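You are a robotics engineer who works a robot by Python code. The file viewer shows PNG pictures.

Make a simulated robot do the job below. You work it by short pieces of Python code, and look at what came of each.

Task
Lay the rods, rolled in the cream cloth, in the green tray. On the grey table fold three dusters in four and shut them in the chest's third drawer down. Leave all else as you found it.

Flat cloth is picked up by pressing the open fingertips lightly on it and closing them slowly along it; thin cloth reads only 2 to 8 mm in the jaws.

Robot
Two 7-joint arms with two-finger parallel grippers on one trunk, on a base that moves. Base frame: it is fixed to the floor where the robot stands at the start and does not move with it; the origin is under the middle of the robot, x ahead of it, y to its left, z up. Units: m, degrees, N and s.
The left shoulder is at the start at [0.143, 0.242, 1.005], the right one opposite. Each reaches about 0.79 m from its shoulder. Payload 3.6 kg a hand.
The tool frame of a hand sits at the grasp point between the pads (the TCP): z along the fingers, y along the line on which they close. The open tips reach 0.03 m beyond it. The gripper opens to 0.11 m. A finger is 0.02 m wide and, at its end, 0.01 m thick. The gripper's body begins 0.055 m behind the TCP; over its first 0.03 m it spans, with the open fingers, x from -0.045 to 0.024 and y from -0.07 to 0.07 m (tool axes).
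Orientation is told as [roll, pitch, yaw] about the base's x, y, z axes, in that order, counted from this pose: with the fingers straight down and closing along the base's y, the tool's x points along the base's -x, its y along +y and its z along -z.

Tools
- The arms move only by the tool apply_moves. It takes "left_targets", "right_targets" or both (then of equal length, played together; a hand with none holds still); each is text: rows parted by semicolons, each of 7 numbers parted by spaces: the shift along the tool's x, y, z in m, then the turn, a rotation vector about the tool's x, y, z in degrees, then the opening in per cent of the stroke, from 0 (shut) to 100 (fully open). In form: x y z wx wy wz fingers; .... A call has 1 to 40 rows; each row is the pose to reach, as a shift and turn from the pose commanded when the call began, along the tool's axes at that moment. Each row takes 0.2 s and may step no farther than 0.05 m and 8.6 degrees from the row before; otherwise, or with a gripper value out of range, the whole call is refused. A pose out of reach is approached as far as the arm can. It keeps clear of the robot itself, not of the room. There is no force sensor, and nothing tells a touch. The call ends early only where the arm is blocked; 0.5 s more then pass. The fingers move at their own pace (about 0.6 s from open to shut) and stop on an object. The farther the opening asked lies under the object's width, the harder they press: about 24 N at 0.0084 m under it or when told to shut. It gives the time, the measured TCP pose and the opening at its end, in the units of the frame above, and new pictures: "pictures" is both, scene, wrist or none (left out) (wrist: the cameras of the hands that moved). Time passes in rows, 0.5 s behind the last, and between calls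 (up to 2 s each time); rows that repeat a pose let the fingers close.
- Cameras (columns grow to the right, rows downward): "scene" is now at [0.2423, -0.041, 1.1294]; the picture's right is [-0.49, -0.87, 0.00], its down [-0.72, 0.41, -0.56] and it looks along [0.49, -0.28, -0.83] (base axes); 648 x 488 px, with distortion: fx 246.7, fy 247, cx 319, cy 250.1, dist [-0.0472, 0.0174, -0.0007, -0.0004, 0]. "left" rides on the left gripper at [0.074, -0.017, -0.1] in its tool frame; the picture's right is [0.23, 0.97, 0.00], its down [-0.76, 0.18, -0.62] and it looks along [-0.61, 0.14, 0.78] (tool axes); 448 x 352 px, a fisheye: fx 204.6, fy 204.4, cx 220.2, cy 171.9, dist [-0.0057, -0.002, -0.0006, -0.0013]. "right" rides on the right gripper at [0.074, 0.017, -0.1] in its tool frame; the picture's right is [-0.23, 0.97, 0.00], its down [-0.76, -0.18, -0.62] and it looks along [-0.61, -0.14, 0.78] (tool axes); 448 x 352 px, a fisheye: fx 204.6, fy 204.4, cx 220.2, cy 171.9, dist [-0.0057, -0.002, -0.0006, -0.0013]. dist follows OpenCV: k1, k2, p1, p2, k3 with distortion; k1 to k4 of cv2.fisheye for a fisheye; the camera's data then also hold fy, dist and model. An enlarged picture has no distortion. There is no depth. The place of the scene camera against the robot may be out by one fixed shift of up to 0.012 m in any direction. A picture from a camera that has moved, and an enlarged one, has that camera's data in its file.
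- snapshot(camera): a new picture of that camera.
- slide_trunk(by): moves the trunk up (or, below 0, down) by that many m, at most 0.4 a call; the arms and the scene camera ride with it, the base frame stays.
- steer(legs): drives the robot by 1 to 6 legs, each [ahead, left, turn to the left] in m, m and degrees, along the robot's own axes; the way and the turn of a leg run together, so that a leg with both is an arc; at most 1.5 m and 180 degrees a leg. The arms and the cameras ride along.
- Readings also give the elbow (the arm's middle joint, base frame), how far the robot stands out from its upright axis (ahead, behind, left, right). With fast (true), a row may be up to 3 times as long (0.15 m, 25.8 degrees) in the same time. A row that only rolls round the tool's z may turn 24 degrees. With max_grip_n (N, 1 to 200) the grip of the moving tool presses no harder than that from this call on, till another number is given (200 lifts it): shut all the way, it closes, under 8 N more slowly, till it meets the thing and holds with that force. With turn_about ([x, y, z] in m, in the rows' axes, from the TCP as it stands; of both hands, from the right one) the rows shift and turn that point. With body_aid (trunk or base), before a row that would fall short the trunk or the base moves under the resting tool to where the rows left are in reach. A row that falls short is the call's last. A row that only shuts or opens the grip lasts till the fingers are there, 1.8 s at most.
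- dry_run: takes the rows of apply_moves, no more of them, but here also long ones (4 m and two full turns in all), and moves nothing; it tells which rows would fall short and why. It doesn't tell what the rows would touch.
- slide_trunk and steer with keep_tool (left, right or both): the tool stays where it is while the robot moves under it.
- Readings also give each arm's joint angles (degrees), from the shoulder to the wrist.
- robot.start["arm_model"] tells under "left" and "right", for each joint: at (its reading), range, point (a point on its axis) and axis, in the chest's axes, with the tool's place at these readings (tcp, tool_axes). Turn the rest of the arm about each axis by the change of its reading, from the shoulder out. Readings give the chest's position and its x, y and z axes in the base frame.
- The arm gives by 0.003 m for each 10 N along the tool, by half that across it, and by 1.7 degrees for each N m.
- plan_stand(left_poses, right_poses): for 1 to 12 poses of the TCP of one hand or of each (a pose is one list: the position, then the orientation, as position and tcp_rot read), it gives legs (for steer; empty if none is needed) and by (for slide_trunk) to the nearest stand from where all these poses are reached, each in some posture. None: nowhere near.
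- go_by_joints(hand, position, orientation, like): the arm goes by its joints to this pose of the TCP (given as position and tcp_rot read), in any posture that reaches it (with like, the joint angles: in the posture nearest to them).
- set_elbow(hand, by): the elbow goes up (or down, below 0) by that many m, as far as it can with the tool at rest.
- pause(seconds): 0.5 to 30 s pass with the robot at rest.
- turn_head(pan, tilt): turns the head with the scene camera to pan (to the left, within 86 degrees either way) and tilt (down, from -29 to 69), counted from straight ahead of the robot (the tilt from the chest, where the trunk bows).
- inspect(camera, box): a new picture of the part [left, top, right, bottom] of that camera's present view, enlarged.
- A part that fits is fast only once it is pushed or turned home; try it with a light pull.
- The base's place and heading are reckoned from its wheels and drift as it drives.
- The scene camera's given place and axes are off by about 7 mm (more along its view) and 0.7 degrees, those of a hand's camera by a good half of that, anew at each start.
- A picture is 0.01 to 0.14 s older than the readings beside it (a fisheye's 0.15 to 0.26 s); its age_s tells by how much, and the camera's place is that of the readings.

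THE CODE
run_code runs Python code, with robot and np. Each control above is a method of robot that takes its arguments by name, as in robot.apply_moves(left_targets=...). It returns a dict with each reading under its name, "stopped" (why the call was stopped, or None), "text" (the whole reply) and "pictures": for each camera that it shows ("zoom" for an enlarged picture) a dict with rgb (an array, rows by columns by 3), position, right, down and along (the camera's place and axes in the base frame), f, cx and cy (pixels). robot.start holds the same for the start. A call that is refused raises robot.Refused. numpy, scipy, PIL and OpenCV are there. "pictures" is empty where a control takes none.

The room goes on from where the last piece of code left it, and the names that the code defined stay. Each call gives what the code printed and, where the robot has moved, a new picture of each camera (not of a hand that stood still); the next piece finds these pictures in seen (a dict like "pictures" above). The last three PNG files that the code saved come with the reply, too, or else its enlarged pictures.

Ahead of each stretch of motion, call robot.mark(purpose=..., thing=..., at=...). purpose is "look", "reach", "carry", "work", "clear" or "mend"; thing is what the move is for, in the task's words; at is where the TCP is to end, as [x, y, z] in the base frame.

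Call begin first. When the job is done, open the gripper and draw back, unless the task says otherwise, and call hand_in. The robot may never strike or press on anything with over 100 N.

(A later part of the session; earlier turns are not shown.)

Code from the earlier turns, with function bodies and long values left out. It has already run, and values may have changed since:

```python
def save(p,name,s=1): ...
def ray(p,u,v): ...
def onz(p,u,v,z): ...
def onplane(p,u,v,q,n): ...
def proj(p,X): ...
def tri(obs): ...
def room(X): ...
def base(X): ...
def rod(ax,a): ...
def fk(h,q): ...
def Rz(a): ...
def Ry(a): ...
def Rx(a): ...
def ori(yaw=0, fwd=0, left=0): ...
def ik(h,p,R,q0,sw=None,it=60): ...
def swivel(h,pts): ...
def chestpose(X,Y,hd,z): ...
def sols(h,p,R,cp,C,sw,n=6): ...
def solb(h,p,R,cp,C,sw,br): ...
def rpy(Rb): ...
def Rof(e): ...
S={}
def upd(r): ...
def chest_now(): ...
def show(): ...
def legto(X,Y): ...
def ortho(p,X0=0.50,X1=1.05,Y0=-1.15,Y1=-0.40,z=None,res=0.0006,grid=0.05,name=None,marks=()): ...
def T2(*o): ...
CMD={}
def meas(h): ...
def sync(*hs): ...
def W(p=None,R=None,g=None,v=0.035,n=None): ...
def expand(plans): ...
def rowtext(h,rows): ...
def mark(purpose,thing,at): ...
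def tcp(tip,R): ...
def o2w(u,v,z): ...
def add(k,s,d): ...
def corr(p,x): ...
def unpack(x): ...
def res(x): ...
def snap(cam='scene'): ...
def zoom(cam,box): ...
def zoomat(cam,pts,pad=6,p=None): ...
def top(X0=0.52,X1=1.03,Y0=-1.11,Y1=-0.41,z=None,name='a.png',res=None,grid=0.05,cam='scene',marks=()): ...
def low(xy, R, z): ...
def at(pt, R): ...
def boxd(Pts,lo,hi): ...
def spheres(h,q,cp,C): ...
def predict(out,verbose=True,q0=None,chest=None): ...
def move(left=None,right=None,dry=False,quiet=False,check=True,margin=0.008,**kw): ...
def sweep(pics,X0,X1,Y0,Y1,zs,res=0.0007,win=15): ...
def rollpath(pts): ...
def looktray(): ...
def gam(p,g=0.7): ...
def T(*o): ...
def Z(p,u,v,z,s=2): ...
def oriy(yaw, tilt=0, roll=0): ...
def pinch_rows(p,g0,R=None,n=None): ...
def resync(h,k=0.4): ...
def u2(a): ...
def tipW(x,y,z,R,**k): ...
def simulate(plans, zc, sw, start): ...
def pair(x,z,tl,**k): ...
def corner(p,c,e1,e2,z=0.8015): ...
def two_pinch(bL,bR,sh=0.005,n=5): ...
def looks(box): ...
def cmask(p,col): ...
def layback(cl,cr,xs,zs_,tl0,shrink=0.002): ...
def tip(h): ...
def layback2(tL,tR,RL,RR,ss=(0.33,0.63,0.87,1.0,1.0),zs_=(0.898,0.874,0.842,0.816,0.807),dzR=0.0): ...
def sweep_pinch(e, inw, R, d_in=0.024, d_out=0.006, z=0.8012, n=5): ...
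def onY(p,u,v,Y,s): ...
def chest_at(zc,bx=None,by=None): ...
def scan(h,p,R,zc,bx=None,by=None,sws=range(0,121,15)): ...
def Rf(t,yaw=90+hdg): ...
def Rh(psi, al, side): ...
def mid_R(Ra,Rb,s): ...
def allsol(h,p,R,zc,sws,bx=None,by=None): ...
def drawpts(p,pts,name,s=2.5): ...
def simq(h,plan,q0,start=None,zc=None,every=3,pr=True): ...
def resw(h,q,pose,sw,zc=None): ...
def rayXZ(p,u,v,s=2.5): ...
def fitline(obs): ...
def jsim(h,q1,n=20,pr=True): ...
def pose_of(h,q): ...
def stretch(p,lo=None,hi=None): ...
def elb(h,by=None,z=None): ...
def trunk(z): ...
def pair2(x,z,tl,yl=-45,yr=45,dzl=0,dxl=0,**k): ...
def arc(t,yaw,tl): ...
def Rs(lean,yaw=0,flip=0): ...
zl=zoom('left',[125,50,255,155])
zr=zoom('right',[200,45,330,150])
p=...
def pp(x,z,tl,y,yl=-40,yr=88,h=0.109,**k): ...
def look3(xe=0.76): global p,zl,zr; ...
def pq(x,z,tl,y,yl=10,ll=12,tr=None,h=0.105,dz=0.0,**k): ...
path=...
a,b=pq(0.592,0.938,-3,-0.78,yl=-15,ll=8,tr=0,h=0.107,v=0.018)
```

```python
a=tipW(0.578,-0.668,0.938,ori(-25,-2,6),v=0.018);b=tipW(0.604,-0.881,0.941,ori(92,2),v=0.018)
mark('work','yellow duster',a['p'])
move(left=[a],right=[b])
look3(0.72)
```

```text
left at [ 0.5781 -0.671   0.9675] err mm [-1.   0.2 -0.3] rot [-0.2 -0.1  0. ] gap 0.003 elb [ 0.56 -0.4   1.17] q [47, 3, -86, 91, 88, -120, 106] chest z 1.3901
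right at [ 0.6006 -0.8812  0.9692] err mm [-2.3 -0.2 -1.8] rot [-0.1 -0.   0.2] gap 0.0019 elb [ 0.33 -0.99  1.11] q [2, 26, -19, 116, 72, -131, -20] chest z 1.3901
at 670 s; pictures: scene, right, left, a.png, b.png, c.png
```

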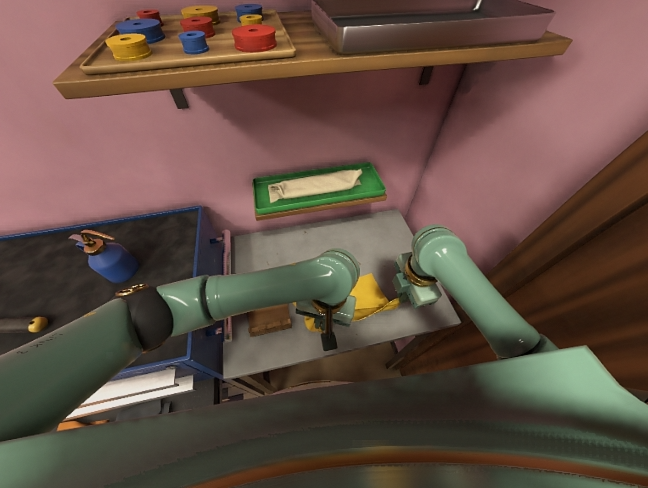

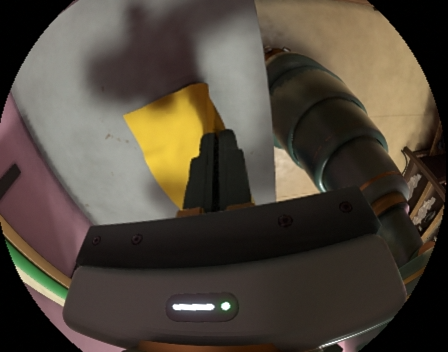

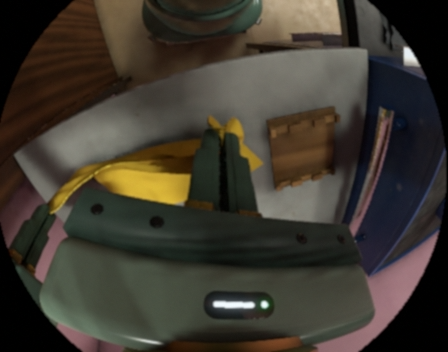

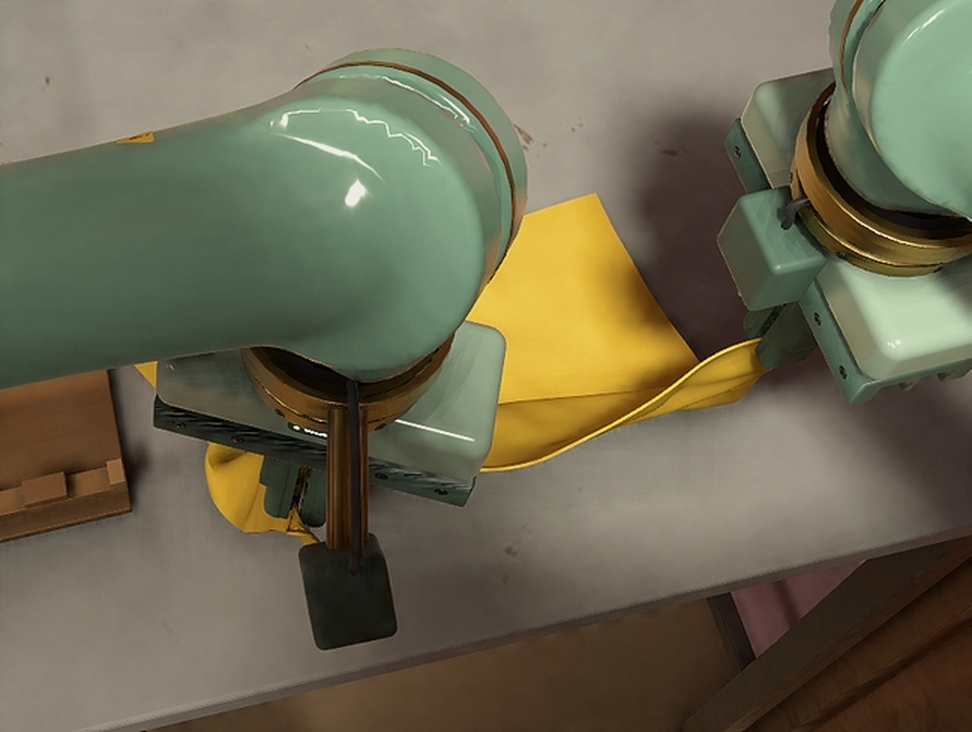

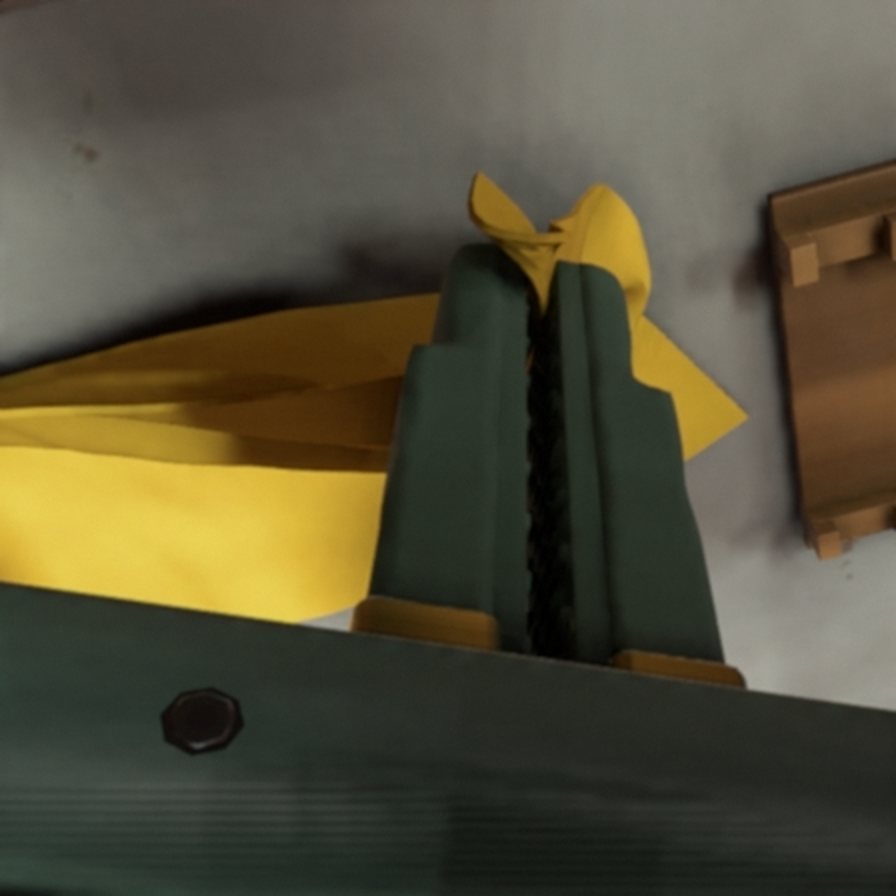

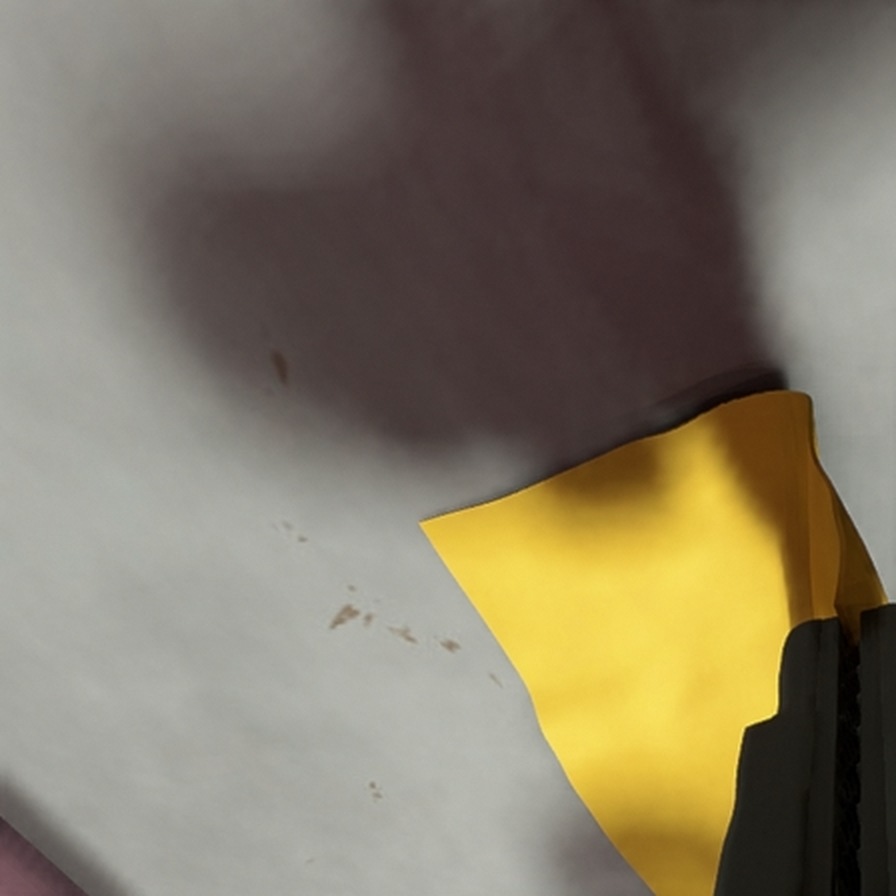

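```python
cL=Z(zl,748,415,0.802)[:2];cL2=Z(p,135,364,0.802,1.5)[:2];cR=Z(zr,420,522,0.802)[:2];cR2=Z(p,595,193,0.802,1.5)[:2]
print(cL,cL2,cR,cR2,np.linalg.norm(cL-cR))
print('left side',Z(zl,645,318,0.803),'edge',Z(zl,685,460,0.802),Z(zl,300,622,0.802))
print('right side',Z(zr,720,405,0.802),Z(zr,810,397,0.81),'edge',Z(zr,530,690,0.802),Z(zr,650,892,0.802))
print(swivel('right',fk('right',S['right_joint angles'])[2]),swivel('left',fk('left',S['left_joint angles'])[2]))
for h in('left','right'):
    print(h);allsol(h,CMD[h][0],CMD[h][1],1.33,[10,20,30,45,55])
```

```text
[ 0.7107 -0.6067] [ 0.7082 -0.6078] [ 0.7561 -0.8788] [ 0.7573 -0.8789] 0.2758784097444676
left side [ 0.6649 -0.6353  0.803 ] edge [ 0.7233 -0.6296  0.802 ] [ 0.7566 -0.7781  0.802 ]
right side [ 0.6464 -0.8961  0.802 ] [ 0.618  -0.8952  0.81  ] edge [ 0.7481 -0.8106  0.802 ] [ 0.7404 -0.6978  0.802 ]
32.8585142395457 56.65926977443358
left
  sw 45 [43, 2, -74, 100, 103, -149, 124] [0.55, -0.41, 1.09] chest 0.06 torso 0.19
  sw 55 [50, 3, -81, 100, 102, -137, 120] [0.58, -0.4, 1.12] chest 0.084 torso 0.19
right
  sw 30 [6, 25, -16, 126, 98, -159, 4] [0.35, -0.99, 1.05] door 0.069 torso 0.26
  sw 45 [12, 37, -26, 126, 93, -140, 1] [0.37, -1.04, 1.08] door 0.015 torso 0.3
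  sw 55 [18, 45, -35, 126, 91, -129, 1] [0.39, -1.07, 1.11] door -0.015 torso 0.32
at 670 s; pictures: none, as the robot has not moved
```

```python
sk=8.7;ex=np.array([np.cos(np.radians(sk)),np.sin(np.radians(sk))]);ey=np.array([-ex[1],ex[0]])
tR=cR-0.013*ex+0.02*ey;tL=tR+0.219*ey-0.009*ex
print(tL,tR,'left corner would be',tL+0.022*ex+0.033*ey)
for tl in(0,-8,-15):
  for h,t,yw in(('left',tL,-88),('right',tR,88)):
    R=Rz(sk)@ori(yw,tl);print(h,tl)
    for zc in(1.39,):allsol(h,tcp([*t,0.808],R),R,zc,[25,45])
```

```text
[ 0.6982 -0.6459] [ 0.7402 -0.861 ] left corner would be [ 0.7149 -0.61  ]
left 0
  sw 25 [33, -9, -51, 43, 45, -86, -8] [0.51, -0.46, 1.14] rack 0.065 torso 0.18
  sw 45 [39, -6, -69, 43, 59, -81, -3] [0.53, -0.45, 1.15] rack 0.065 torso 0.19
right 0
  sw 25 [29, 8, -26, 51, 46, -89, -59] [0.47, -0.9, 1.13] shelf 0.084 torso 0.23
  sw 45 [34, 15, -45, 51, 59, -84, -53] [0.49, -0.93, 1.15] shelf 0.084 torso 0.25
left -8
  sw 25 [40, -15, -47, 26, 52, -83, -18] [0.53, -0.49, 1.17] rack 0.056 torso 0.17
  sw 45 [44, -12, -66, 26, 68, -80, -15] [0.54, -0.48, 1.18] rack 0.056 torso 0.18
right -8
  sw 25 [39, 4, -27, 33, 48, -91, -62] [0.51, -0.88, 1.16] shelf 0.054 torso 0.23
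  sw 45 [42, 9, -47, 33, 64, -87, -58] [0.52, -0.9, 1.17] shelf 0.054 torso 0.24
left -15
right -15
at 670 s; pictures: none, as the robot has not moved
```

```python
def fw(d,z,tl,yl,ll=0,dy=0.0,**k):
    a=tL-d*ex-dy*ey;b=tR-d*ex
    return tipW(*a,z,Rz(sk)@ori(yl,tl,ll),**k),tipW(*b,z,Rz(sk)@ori(88,tl),**k)
path=[fw(0.108,0.918,-2,-45,3,0.003,v=0.02),fw(0.07,0.897,-5,-62,0,0.001,v=0.02)]
for h,w in zip(('left','right'),path[-1]):
    print(h);allsol(h,w['p'],w['R'],1.33,[10,20,30,45])
mark('work','yellow duster',path[-1][0]['p'])
move(left=[a for a,b in path],right=[b for a,b in path])
look3(0.70)
```

```text
left
  sw 10 [21, -8, -43, 91, 72, -148, 57] [0.46, -0.45, 1.05] chest 0.066 torso 0.17
  sw 20 [26, -3, -49, 91, 78, -143, 61] [0.49, -0.42, 1.05] chest 0.046 torso 0.19
  sw 30 [32, 1, -57, 91, 82, -137, 64] [0.51, -0.4, 1.06] chest 0.038 torso 0.21
  sw 45 [41, 6, -68, 91, 87, -125, 65] [0.55, -0.38, 1.09] chest 0.054 torso 0.23
right
  sw 10 [16, 7, -9, 100, 80, -161, -18] [0.41, -0.9, 1.03] shelf 0.12 torso 0.22
  sw 20 [18, 14, -16, 100, 85, -155, -15] [0.42, -0.93, 1.04] shelf 0.12 torso 0.24
  sw 30 [21, 21, -24, 100, 87, -147, -14] [0.42, -0.97, 1.06] door 0.091 torso 0.26
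  sw 45 [27, 31, -36, 100, 90, -133, -14] [0.44, -1.01, 1.08] door 0.046 torso 0.29
left at [ 0.6308 -0.6593  0.9259] err mm [-0.9 -2.2 -1. ] rot [-0.2 -0.1  0.1] gap 0.003 elb [ 0.56 -0.38  1.16] q [44, 6, -80, 80, 80, -102, 54] chest z 1.3892
right at [ 0.6728 -0.872   0.9243] err mm [-0.8 -0.7 -2.6] rot [-0.1 -0.2 -0.1] gap 0.0019 elb [ 0.42 -0.96  1.11] q [18, 19, -25, 89, 69, -126, -32] chest z 1.3892
at 672 s; pictures: scene, right, left, a.png, b.png, c.png
```

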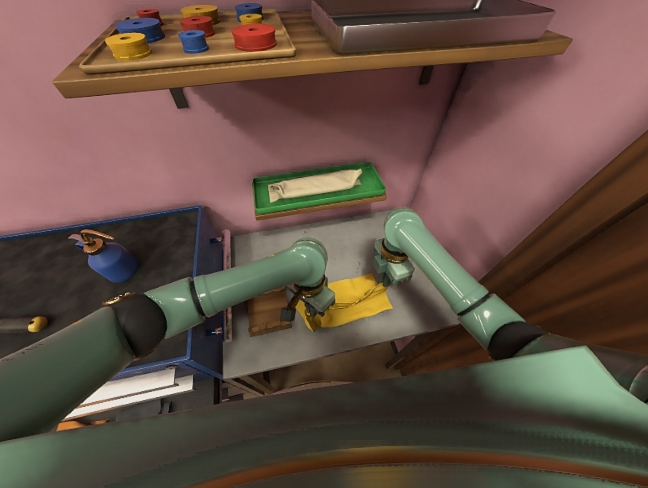

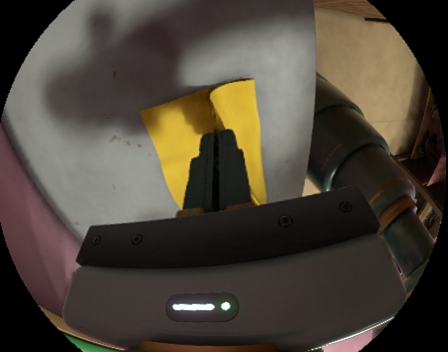

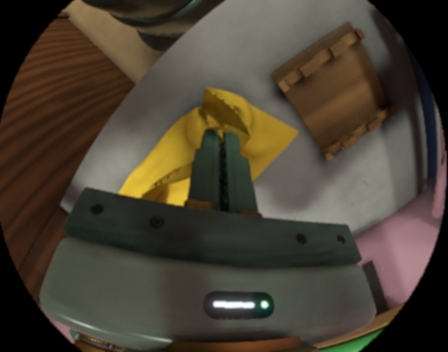

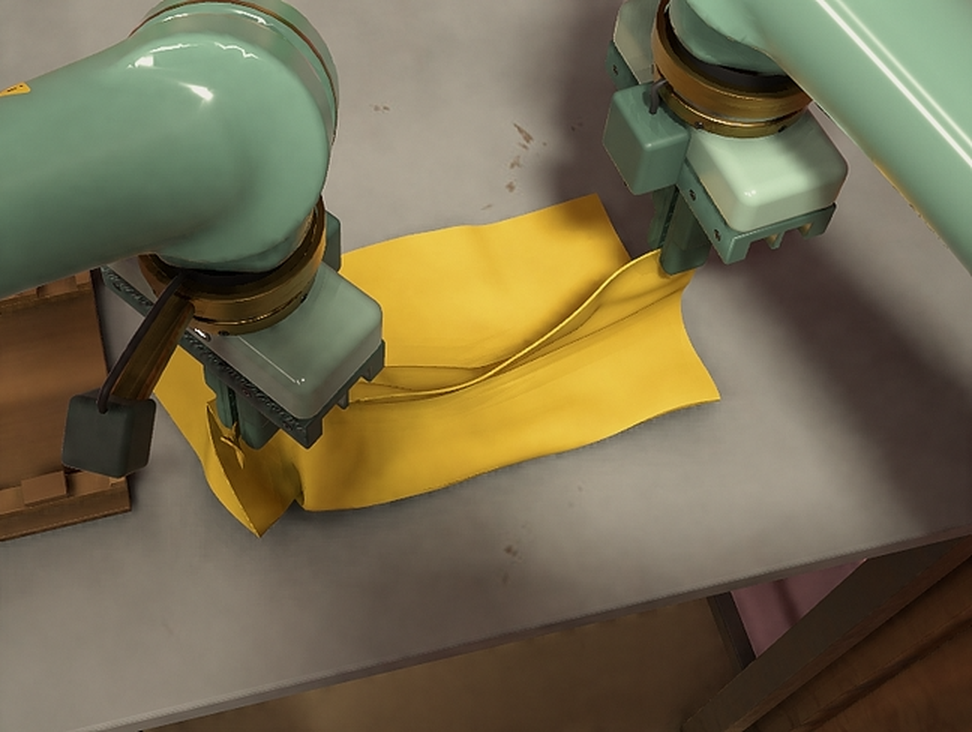

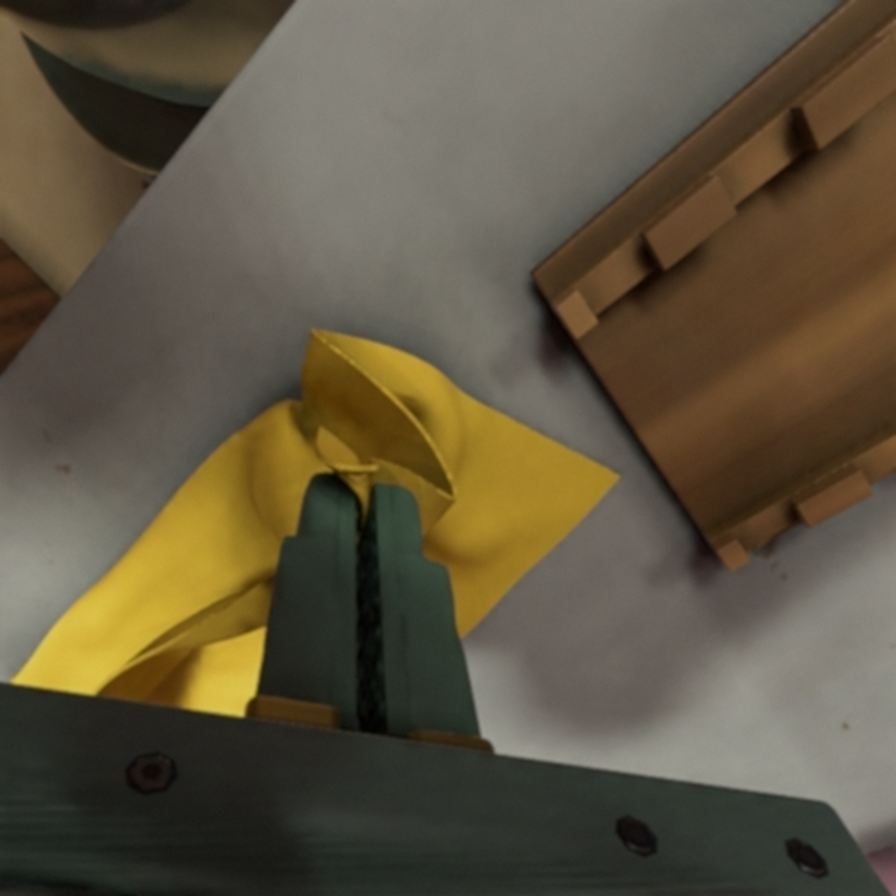

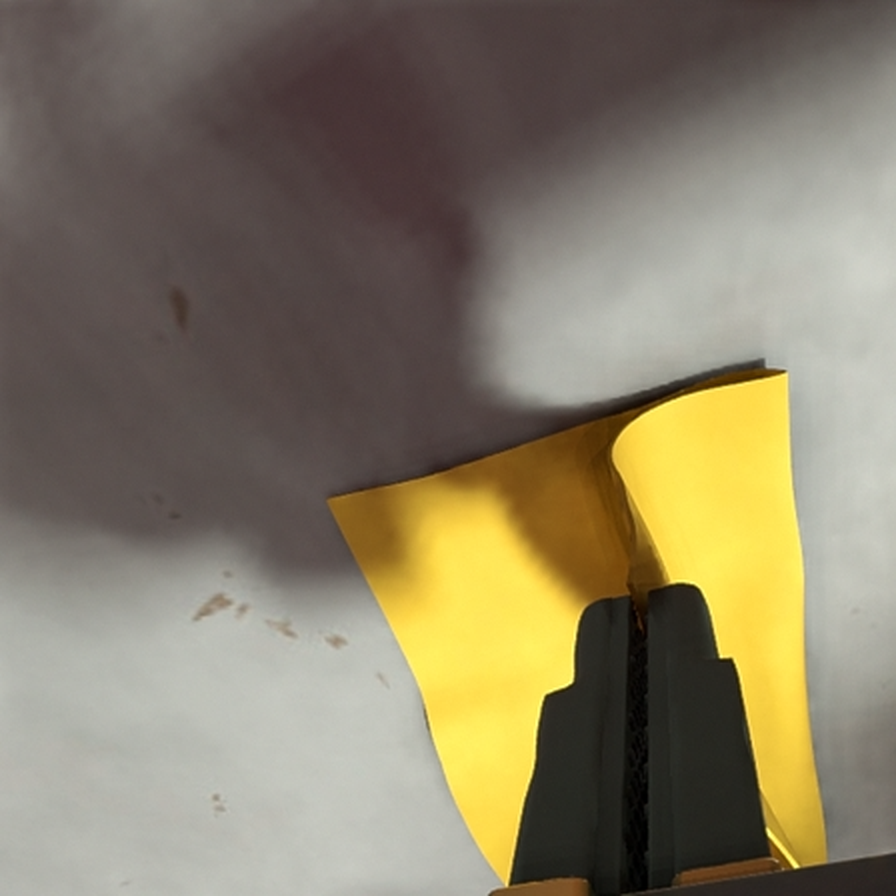

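```python
q2=zoomat('scene',[[0.56,-0.59,0.80],[0.73,-0.59,0.80],[0.56,-0.76,0.80],[0.73,-0.76,0.80]],2);save(q2,'a.png',1.5)
q=zoomat('left',[[0.57,-0.6,0.80],[0.73,-0.6,0.80],[0.57,-0.72,0.80],[0.73,-0.72,0.80]],2);save(q,'b.png',2)
print('apex',T((p,260,537,1.5),(zl,313,330,2)),'side top',T((p,209,403,1.5),(zl,455,495,2)),'notch',T((p,298,502,1.5),(zl,302,402,2)))
print('right fold end',T((p,720,398,1.5),(zr,787,372,2)))
print('corner',Z(zl,620,476,0.802))
```

```text
apex (array([ 0.5968, -0.6539,  0.8324]), [0.0002, 0.0002]) side top (array([ 0.645 , -0.6407,  0.8832]), [0.001, 0.001]) notch (array([ 0.6125, -0.6753,  0.8204]), [0.0005, 0.0005])
right fold end (array([ 0.6241, -0.8987,  0.8115]), [0.0003, 0.0003])
corner [ 0.7113 -0.6067  0.802 ]
at 672 s; pictures: a.png, b.png
```

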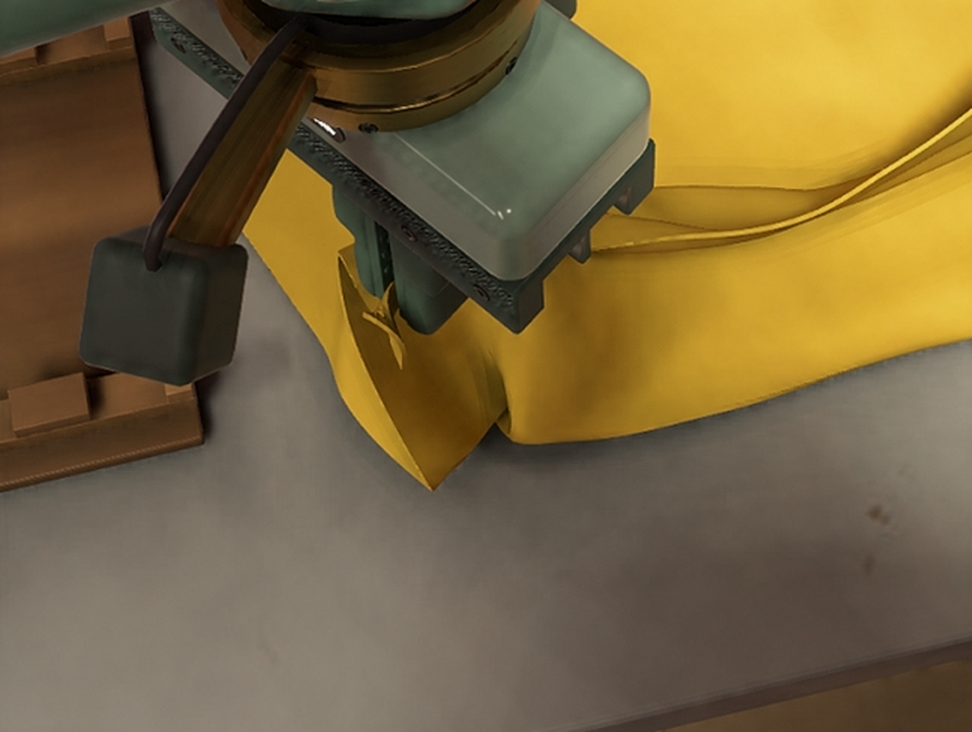

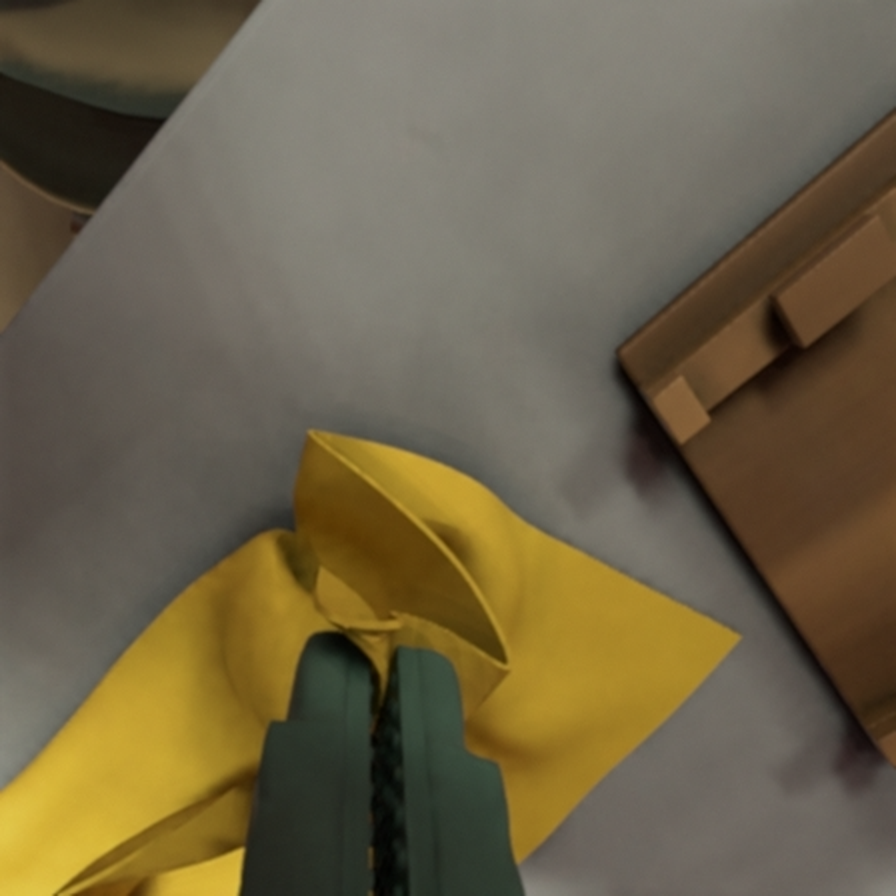

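```python
mark('work','yellow duster',CMD['left'][0])
trunk(1.33)
tL=tL+0.007*ey
path=[fw(0.04,0.874,-10,-72,0,0.0,v=0.02),fw(0.012,0.845,-14,-80,0,0.0,v=0.02)]
move(left=[a for a,b in path],right=[b for a,b in path],dry=True)
```

```text
t 673.3 stop None base [ 0.2955 -0.6162] -3.7 chest [ 0.3138 -0.6147  1.3315] out [0.462, 0.311, 0.318, 0.412]
  left [ 0.6307 -0.6595  0.9261] z [-0.08 -0.02 -1.  ] y [ 0.8   0.6  -0.08] gap 0.003 elb [ 0.581 -0.375  1.122] q [50.0, 8.0, -80.0, 91.0, 90.0, -113.0, 66.0] sw 59
  right [ 0.6728 -0.8723  0.9248] z [-0.09 -0.02 -1.  ] y [-0.99 -0.11  0.09] gap 0.0019 elb [ 0.422 -0.963  1.055] q [20.0, 21.0, -23.0, 100.0, 87.0, -147.0, -15.0] sw 30
 pred left 6 rows bad [] elbow [ 0.58 -0.4   1.12] [ 0.58 -0.37  1.12] q [49, 4, -78, 64, 90, -111, 21] [50, 8, -73, 88, 92, -105, 58]
 pred right 6 rows bad [] elbow [ 0.44 -0.96  1.06] [ 0.5  -0.92  1.08] q [22, 11, -27, 65, 73, -146, -33] [35, 19, -23, 95, 85, -132, -17]
  every row is in reach
at 673 s; pictures: scene
```

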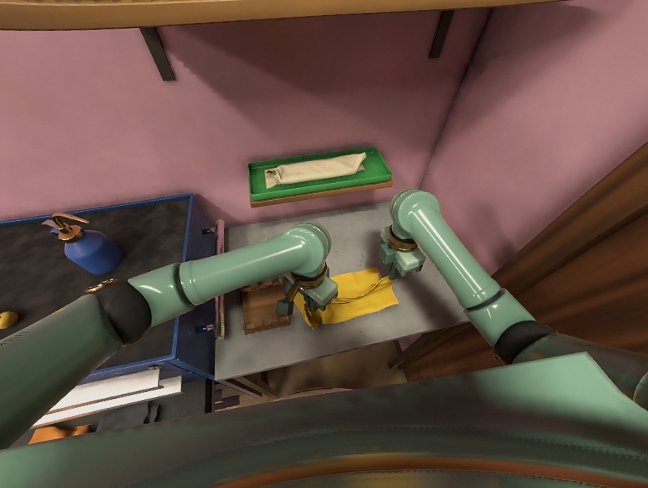

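```python
mark('work','yellow duster',path[-1][0]['p'])
move(left=[a for a,b in path],right=[b for a,b in path])
def look4():
    global zl,zr,p
    zl=zoomat('left',[[0.57,-0.59,0.80],[0.76,-0.59,0.80],[0.57,-0.72,0.80],[0.76,-0.72,0.80]],2)
    zr=zoomat('right',[[0.60,-0.93,0.80],[0.79,-0.93,0.80],[0.60,-0.78,0.80],[0.79,-0.78,0.80]],2)
    p=zoomat('scene',[[0.55,-0.58,0.8],[0.55,-0.95,0.8],[0.80,-0.58,0.8],[0.80,-0.95,0.8]],2)
    save(p,'a.png',1.5);save(zl,'b.png',2);save(zr,'c.png',2)
look4()
```

```text
left at [ 0.6929 -0.6391  0.8724] err mm [ 0.5  0.6 -1.7] rot [ 0.2  0.1 -0.1] gap 0.003 elb [ 0.58 -0.4   1.12] q [50, 4, -73, 64, 92, -105, 21] chest z 1.3308
right at [ 0.7361 -0.8612  0.8739] err mm [ 0.6  0.5 -0.2] rot [-0.1 -0.2 -0.3] gap 0.0019 elb [ 0.5  -0.93  1.09] q [35, 13, -30, 66, 75, -131, -32] chest z 1.3308
at 675 s; pictures: scene, right, left, a.png, b.png, c.png
```

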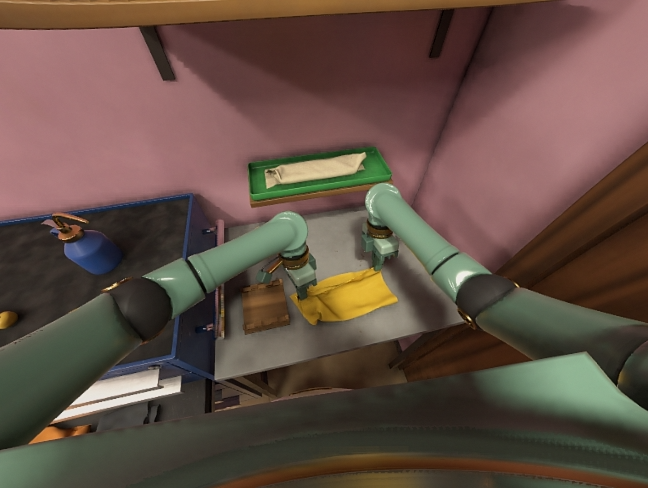

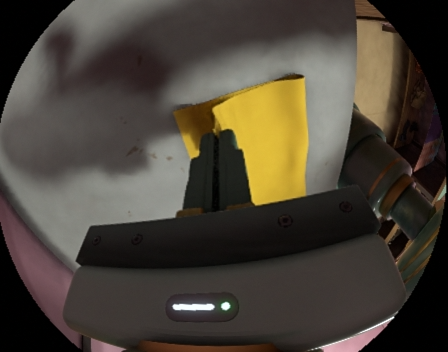

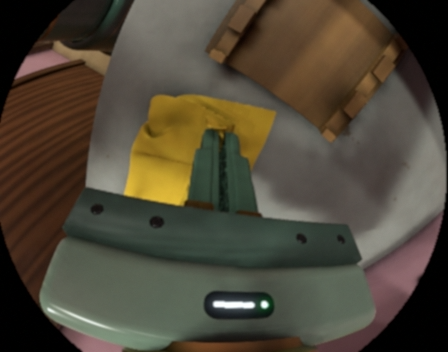

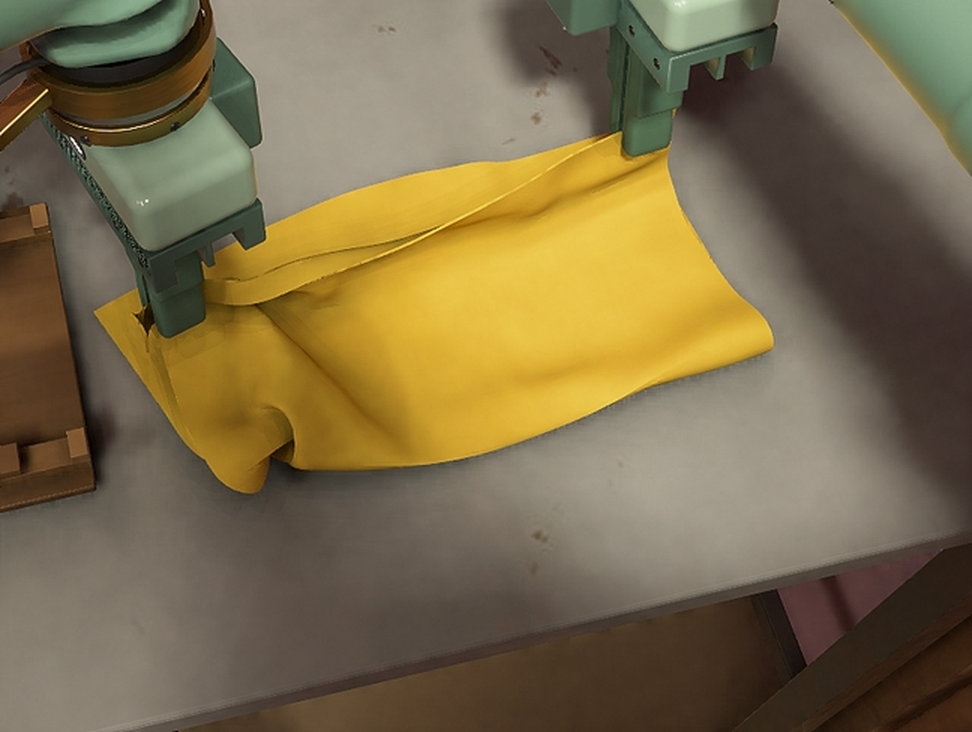

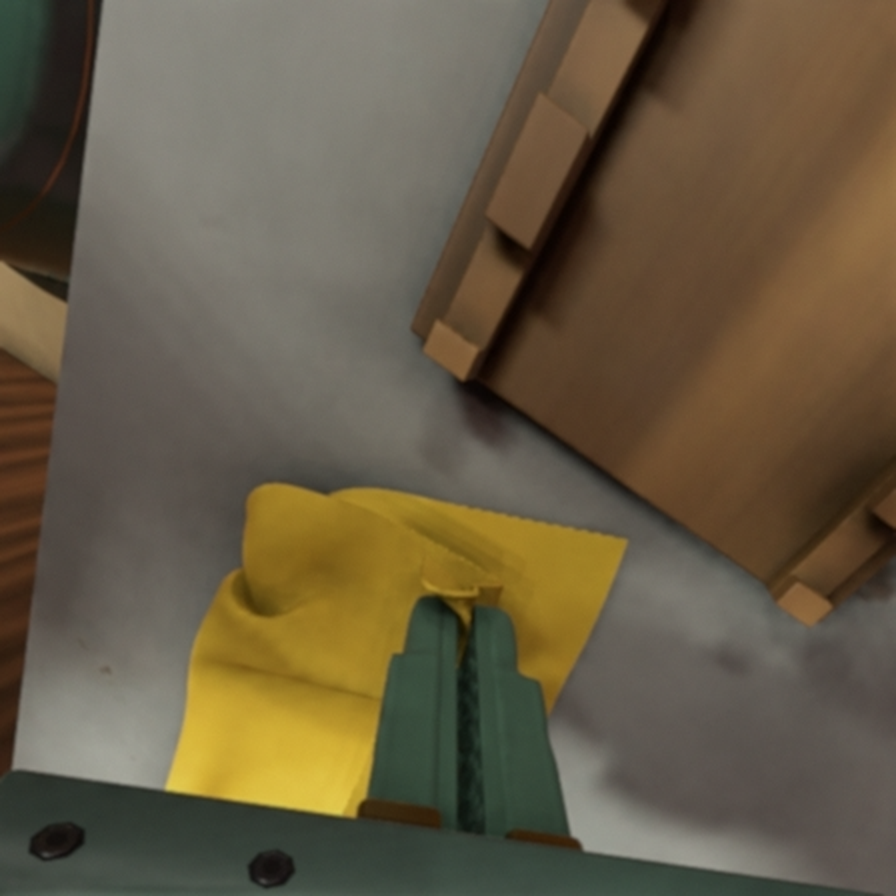

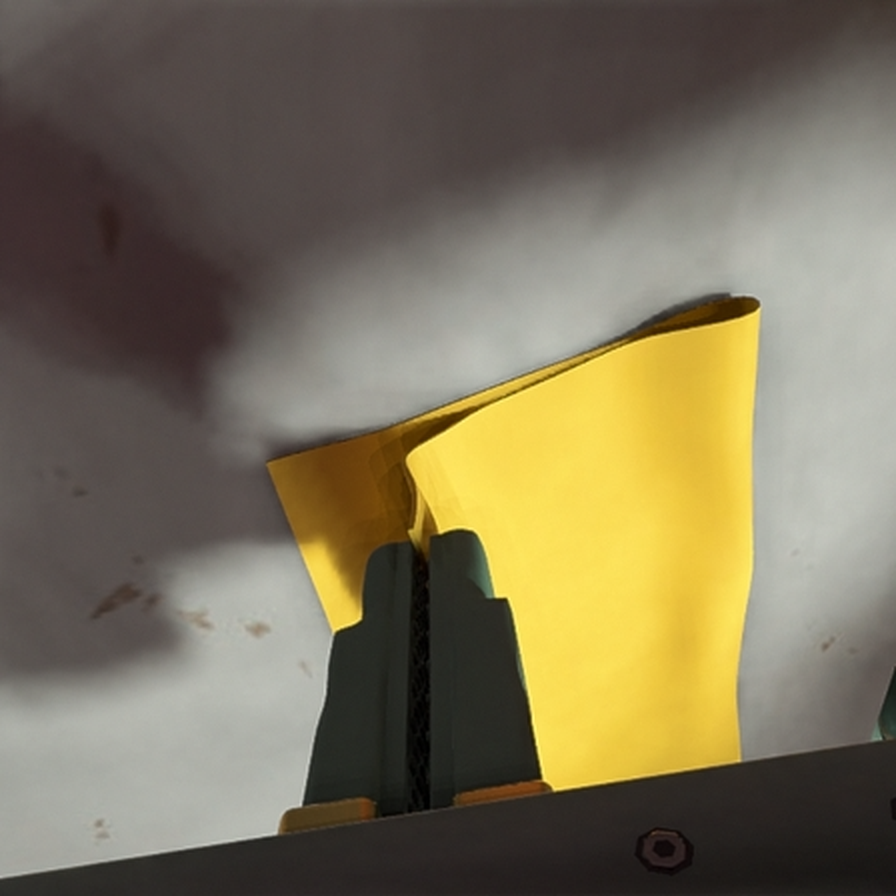

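```python
print('fold end',T((p,772,340,1.5),(zr,760,303,2)),'corner',Z(zr,267,462,0.802),Z(zl,627,540,0.802))
def fw2(dl,dr,z,tl,**k):
    return tipW(*(tL+dl*ex),z,Rz(sk)@ori(-86,tl),**k),tipW(*(tR+dr*ex),z,Rz(sk)@ori(88,tl),**k)
path=[fw2(0.010,0.005,0.824,-15,v=0.015),fw2(0.011,0.005,0.8105,-14,n=2),
      fw2(0.027,0.021,0.812,-7,g=0.036,n=4),fw2(0.050,0.037,0.8125,-1,n=3),fw2(0.054,0.041,0.86,0,v=0.025)]
mark('work','yellow duster',path[1][0]['p'])
move(left=[a for a,b in path[:2]],right=[b for a,b in path[:2]])
look4()
```

```text
fold end (array([ 0.6338, -0.8979,  0.8111]), [0.0001, 0.0001]) corner [ 0.7573 -0.8804  0.802 ] [ 0.7146 -0.6071  0.802 ]
  tight {('right', 'shelf'): (0.023, 'fore', 2)}
left at [ 0.7159 -0.6365  0.837 ] err mm [ 0.8 -0.3 -2.6] rot [-0.1 -0.2  0. ] gap 0.003 elb [ 0.58 -0.43  1.12] q [50, -2, -72, 47, 87, -97, 1] chest z 1.3308
right at [ 0.7506 -0.8612  0.8388] err mm [-1.8 -2.  -0.8] rot [ 0.  -0.2  0. ] gap 0.0019 elb [ 0.52 -0.91  1.1 ] q [40, 10, -33, 50, 67, -115, -44] chest z 1.3308
at 677 s; pictures: scene, right, left, a.png, b.png, c.png
```

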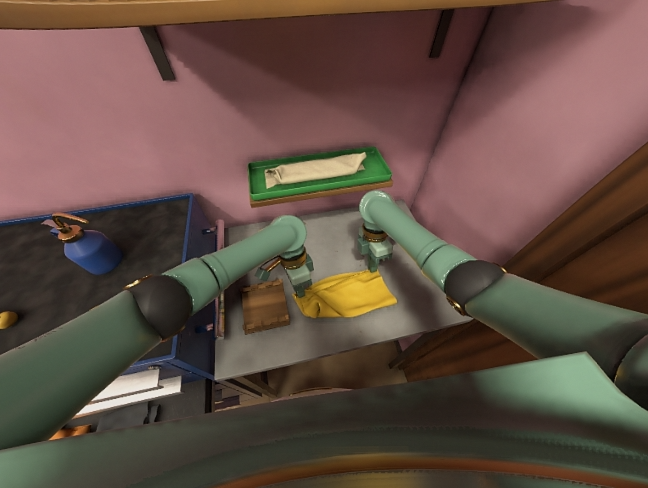

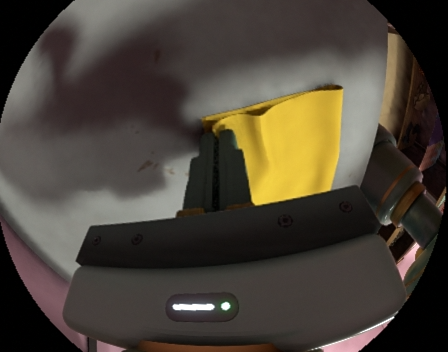

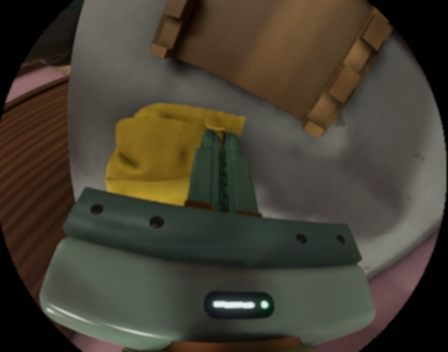

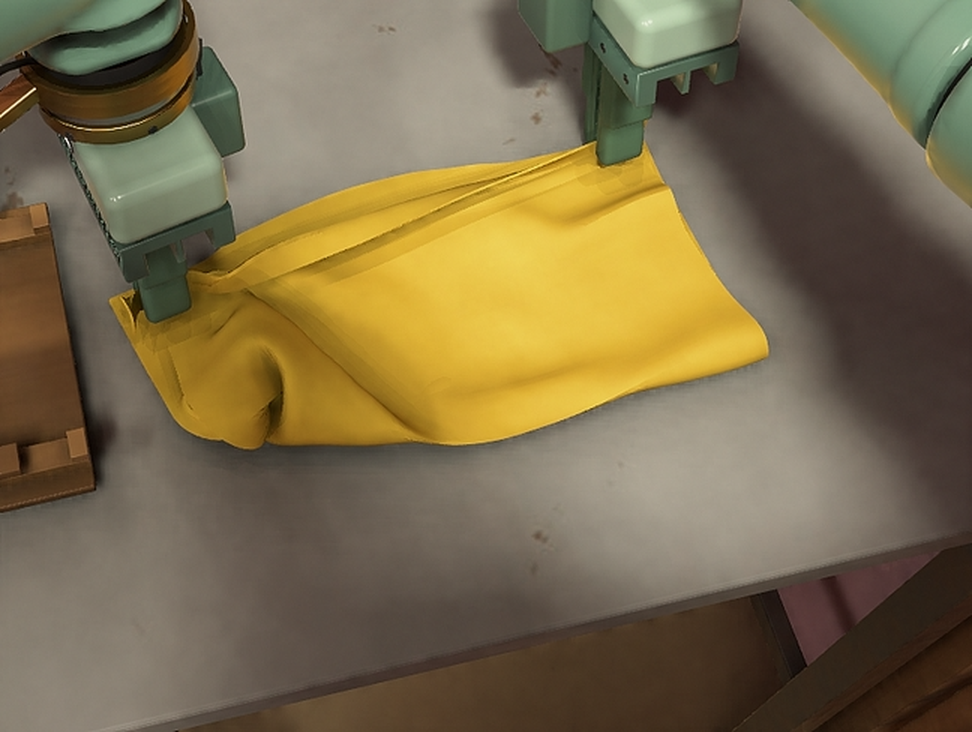

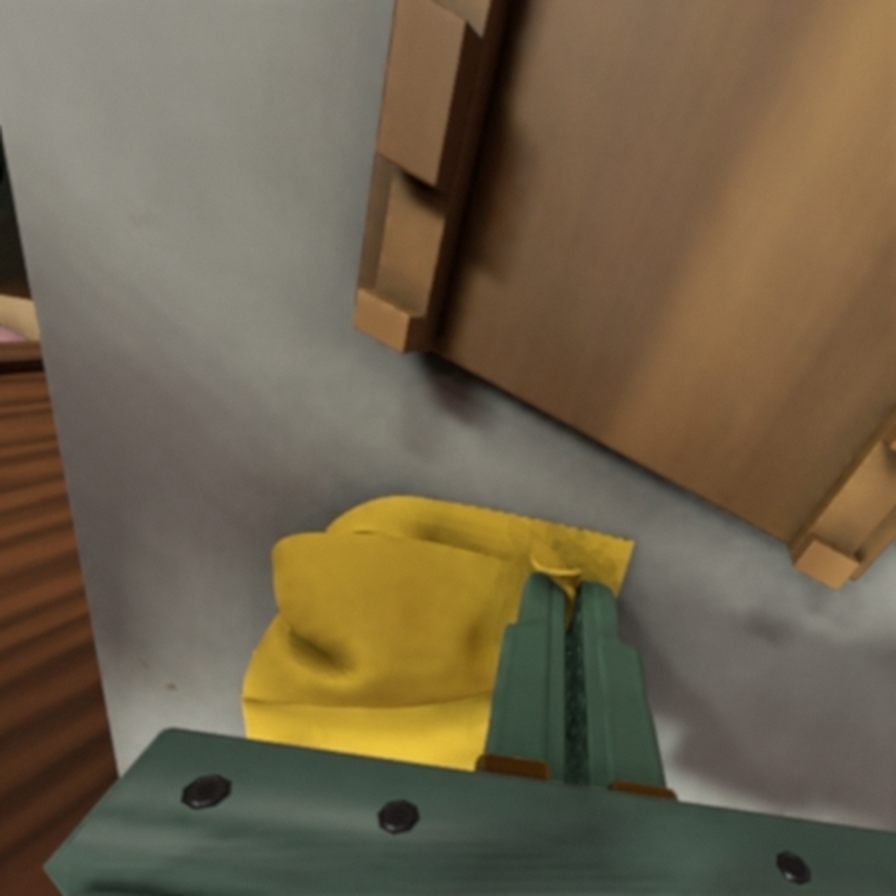

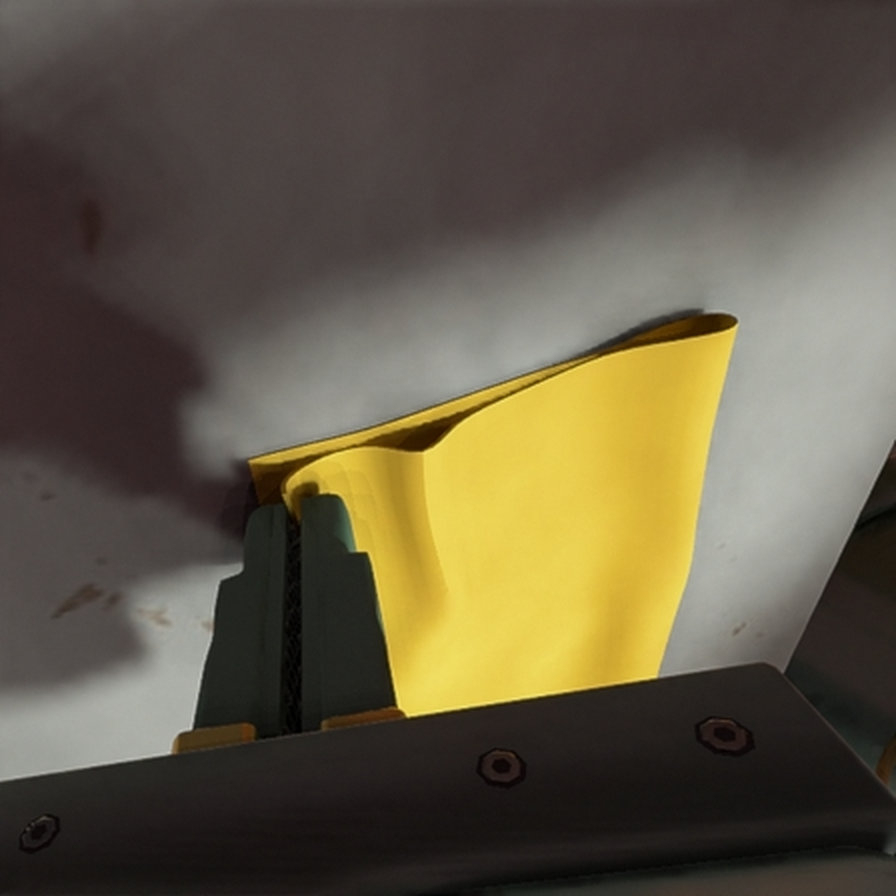

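```python
pt=top(0.55,0.80,-0.95,-0.57,z=0.808,name='a.png',grid=0.025)
q2=zoomat('scene',[[0.60,-0.59,0.80],[0.75,-0.59,0.80],[0.60,-0.73,0.80],[0.75,-0.73,0.80]],2);save(q2,'b.png',1.5)
q=zoomat('left',[[0.62,-0.6,0.80],[0.73,-0.6,0.80],[0.62,-0.70,0.80],[0.73,-0.70,0.80]],2);save(q,'c.png',2)
print('fold end L',T((p,245,448,1.5),(zl,280,540,2)),Z(zl,400,497,0.803),Z(zl,633,542,0.802))
```

```text
a.png X=0.800-v*0.000304 Y=-0.570-u*0.000304
fold end L (array([ 0.63  , -0.6592,  0.82  ]), [0.0003, 0.0003]) [ 0.653  -0.6373  0.803 ] [ 0.718  -0.6148  0.802 ]
at 677 s; pictures: a.png, b.png, c.png
```

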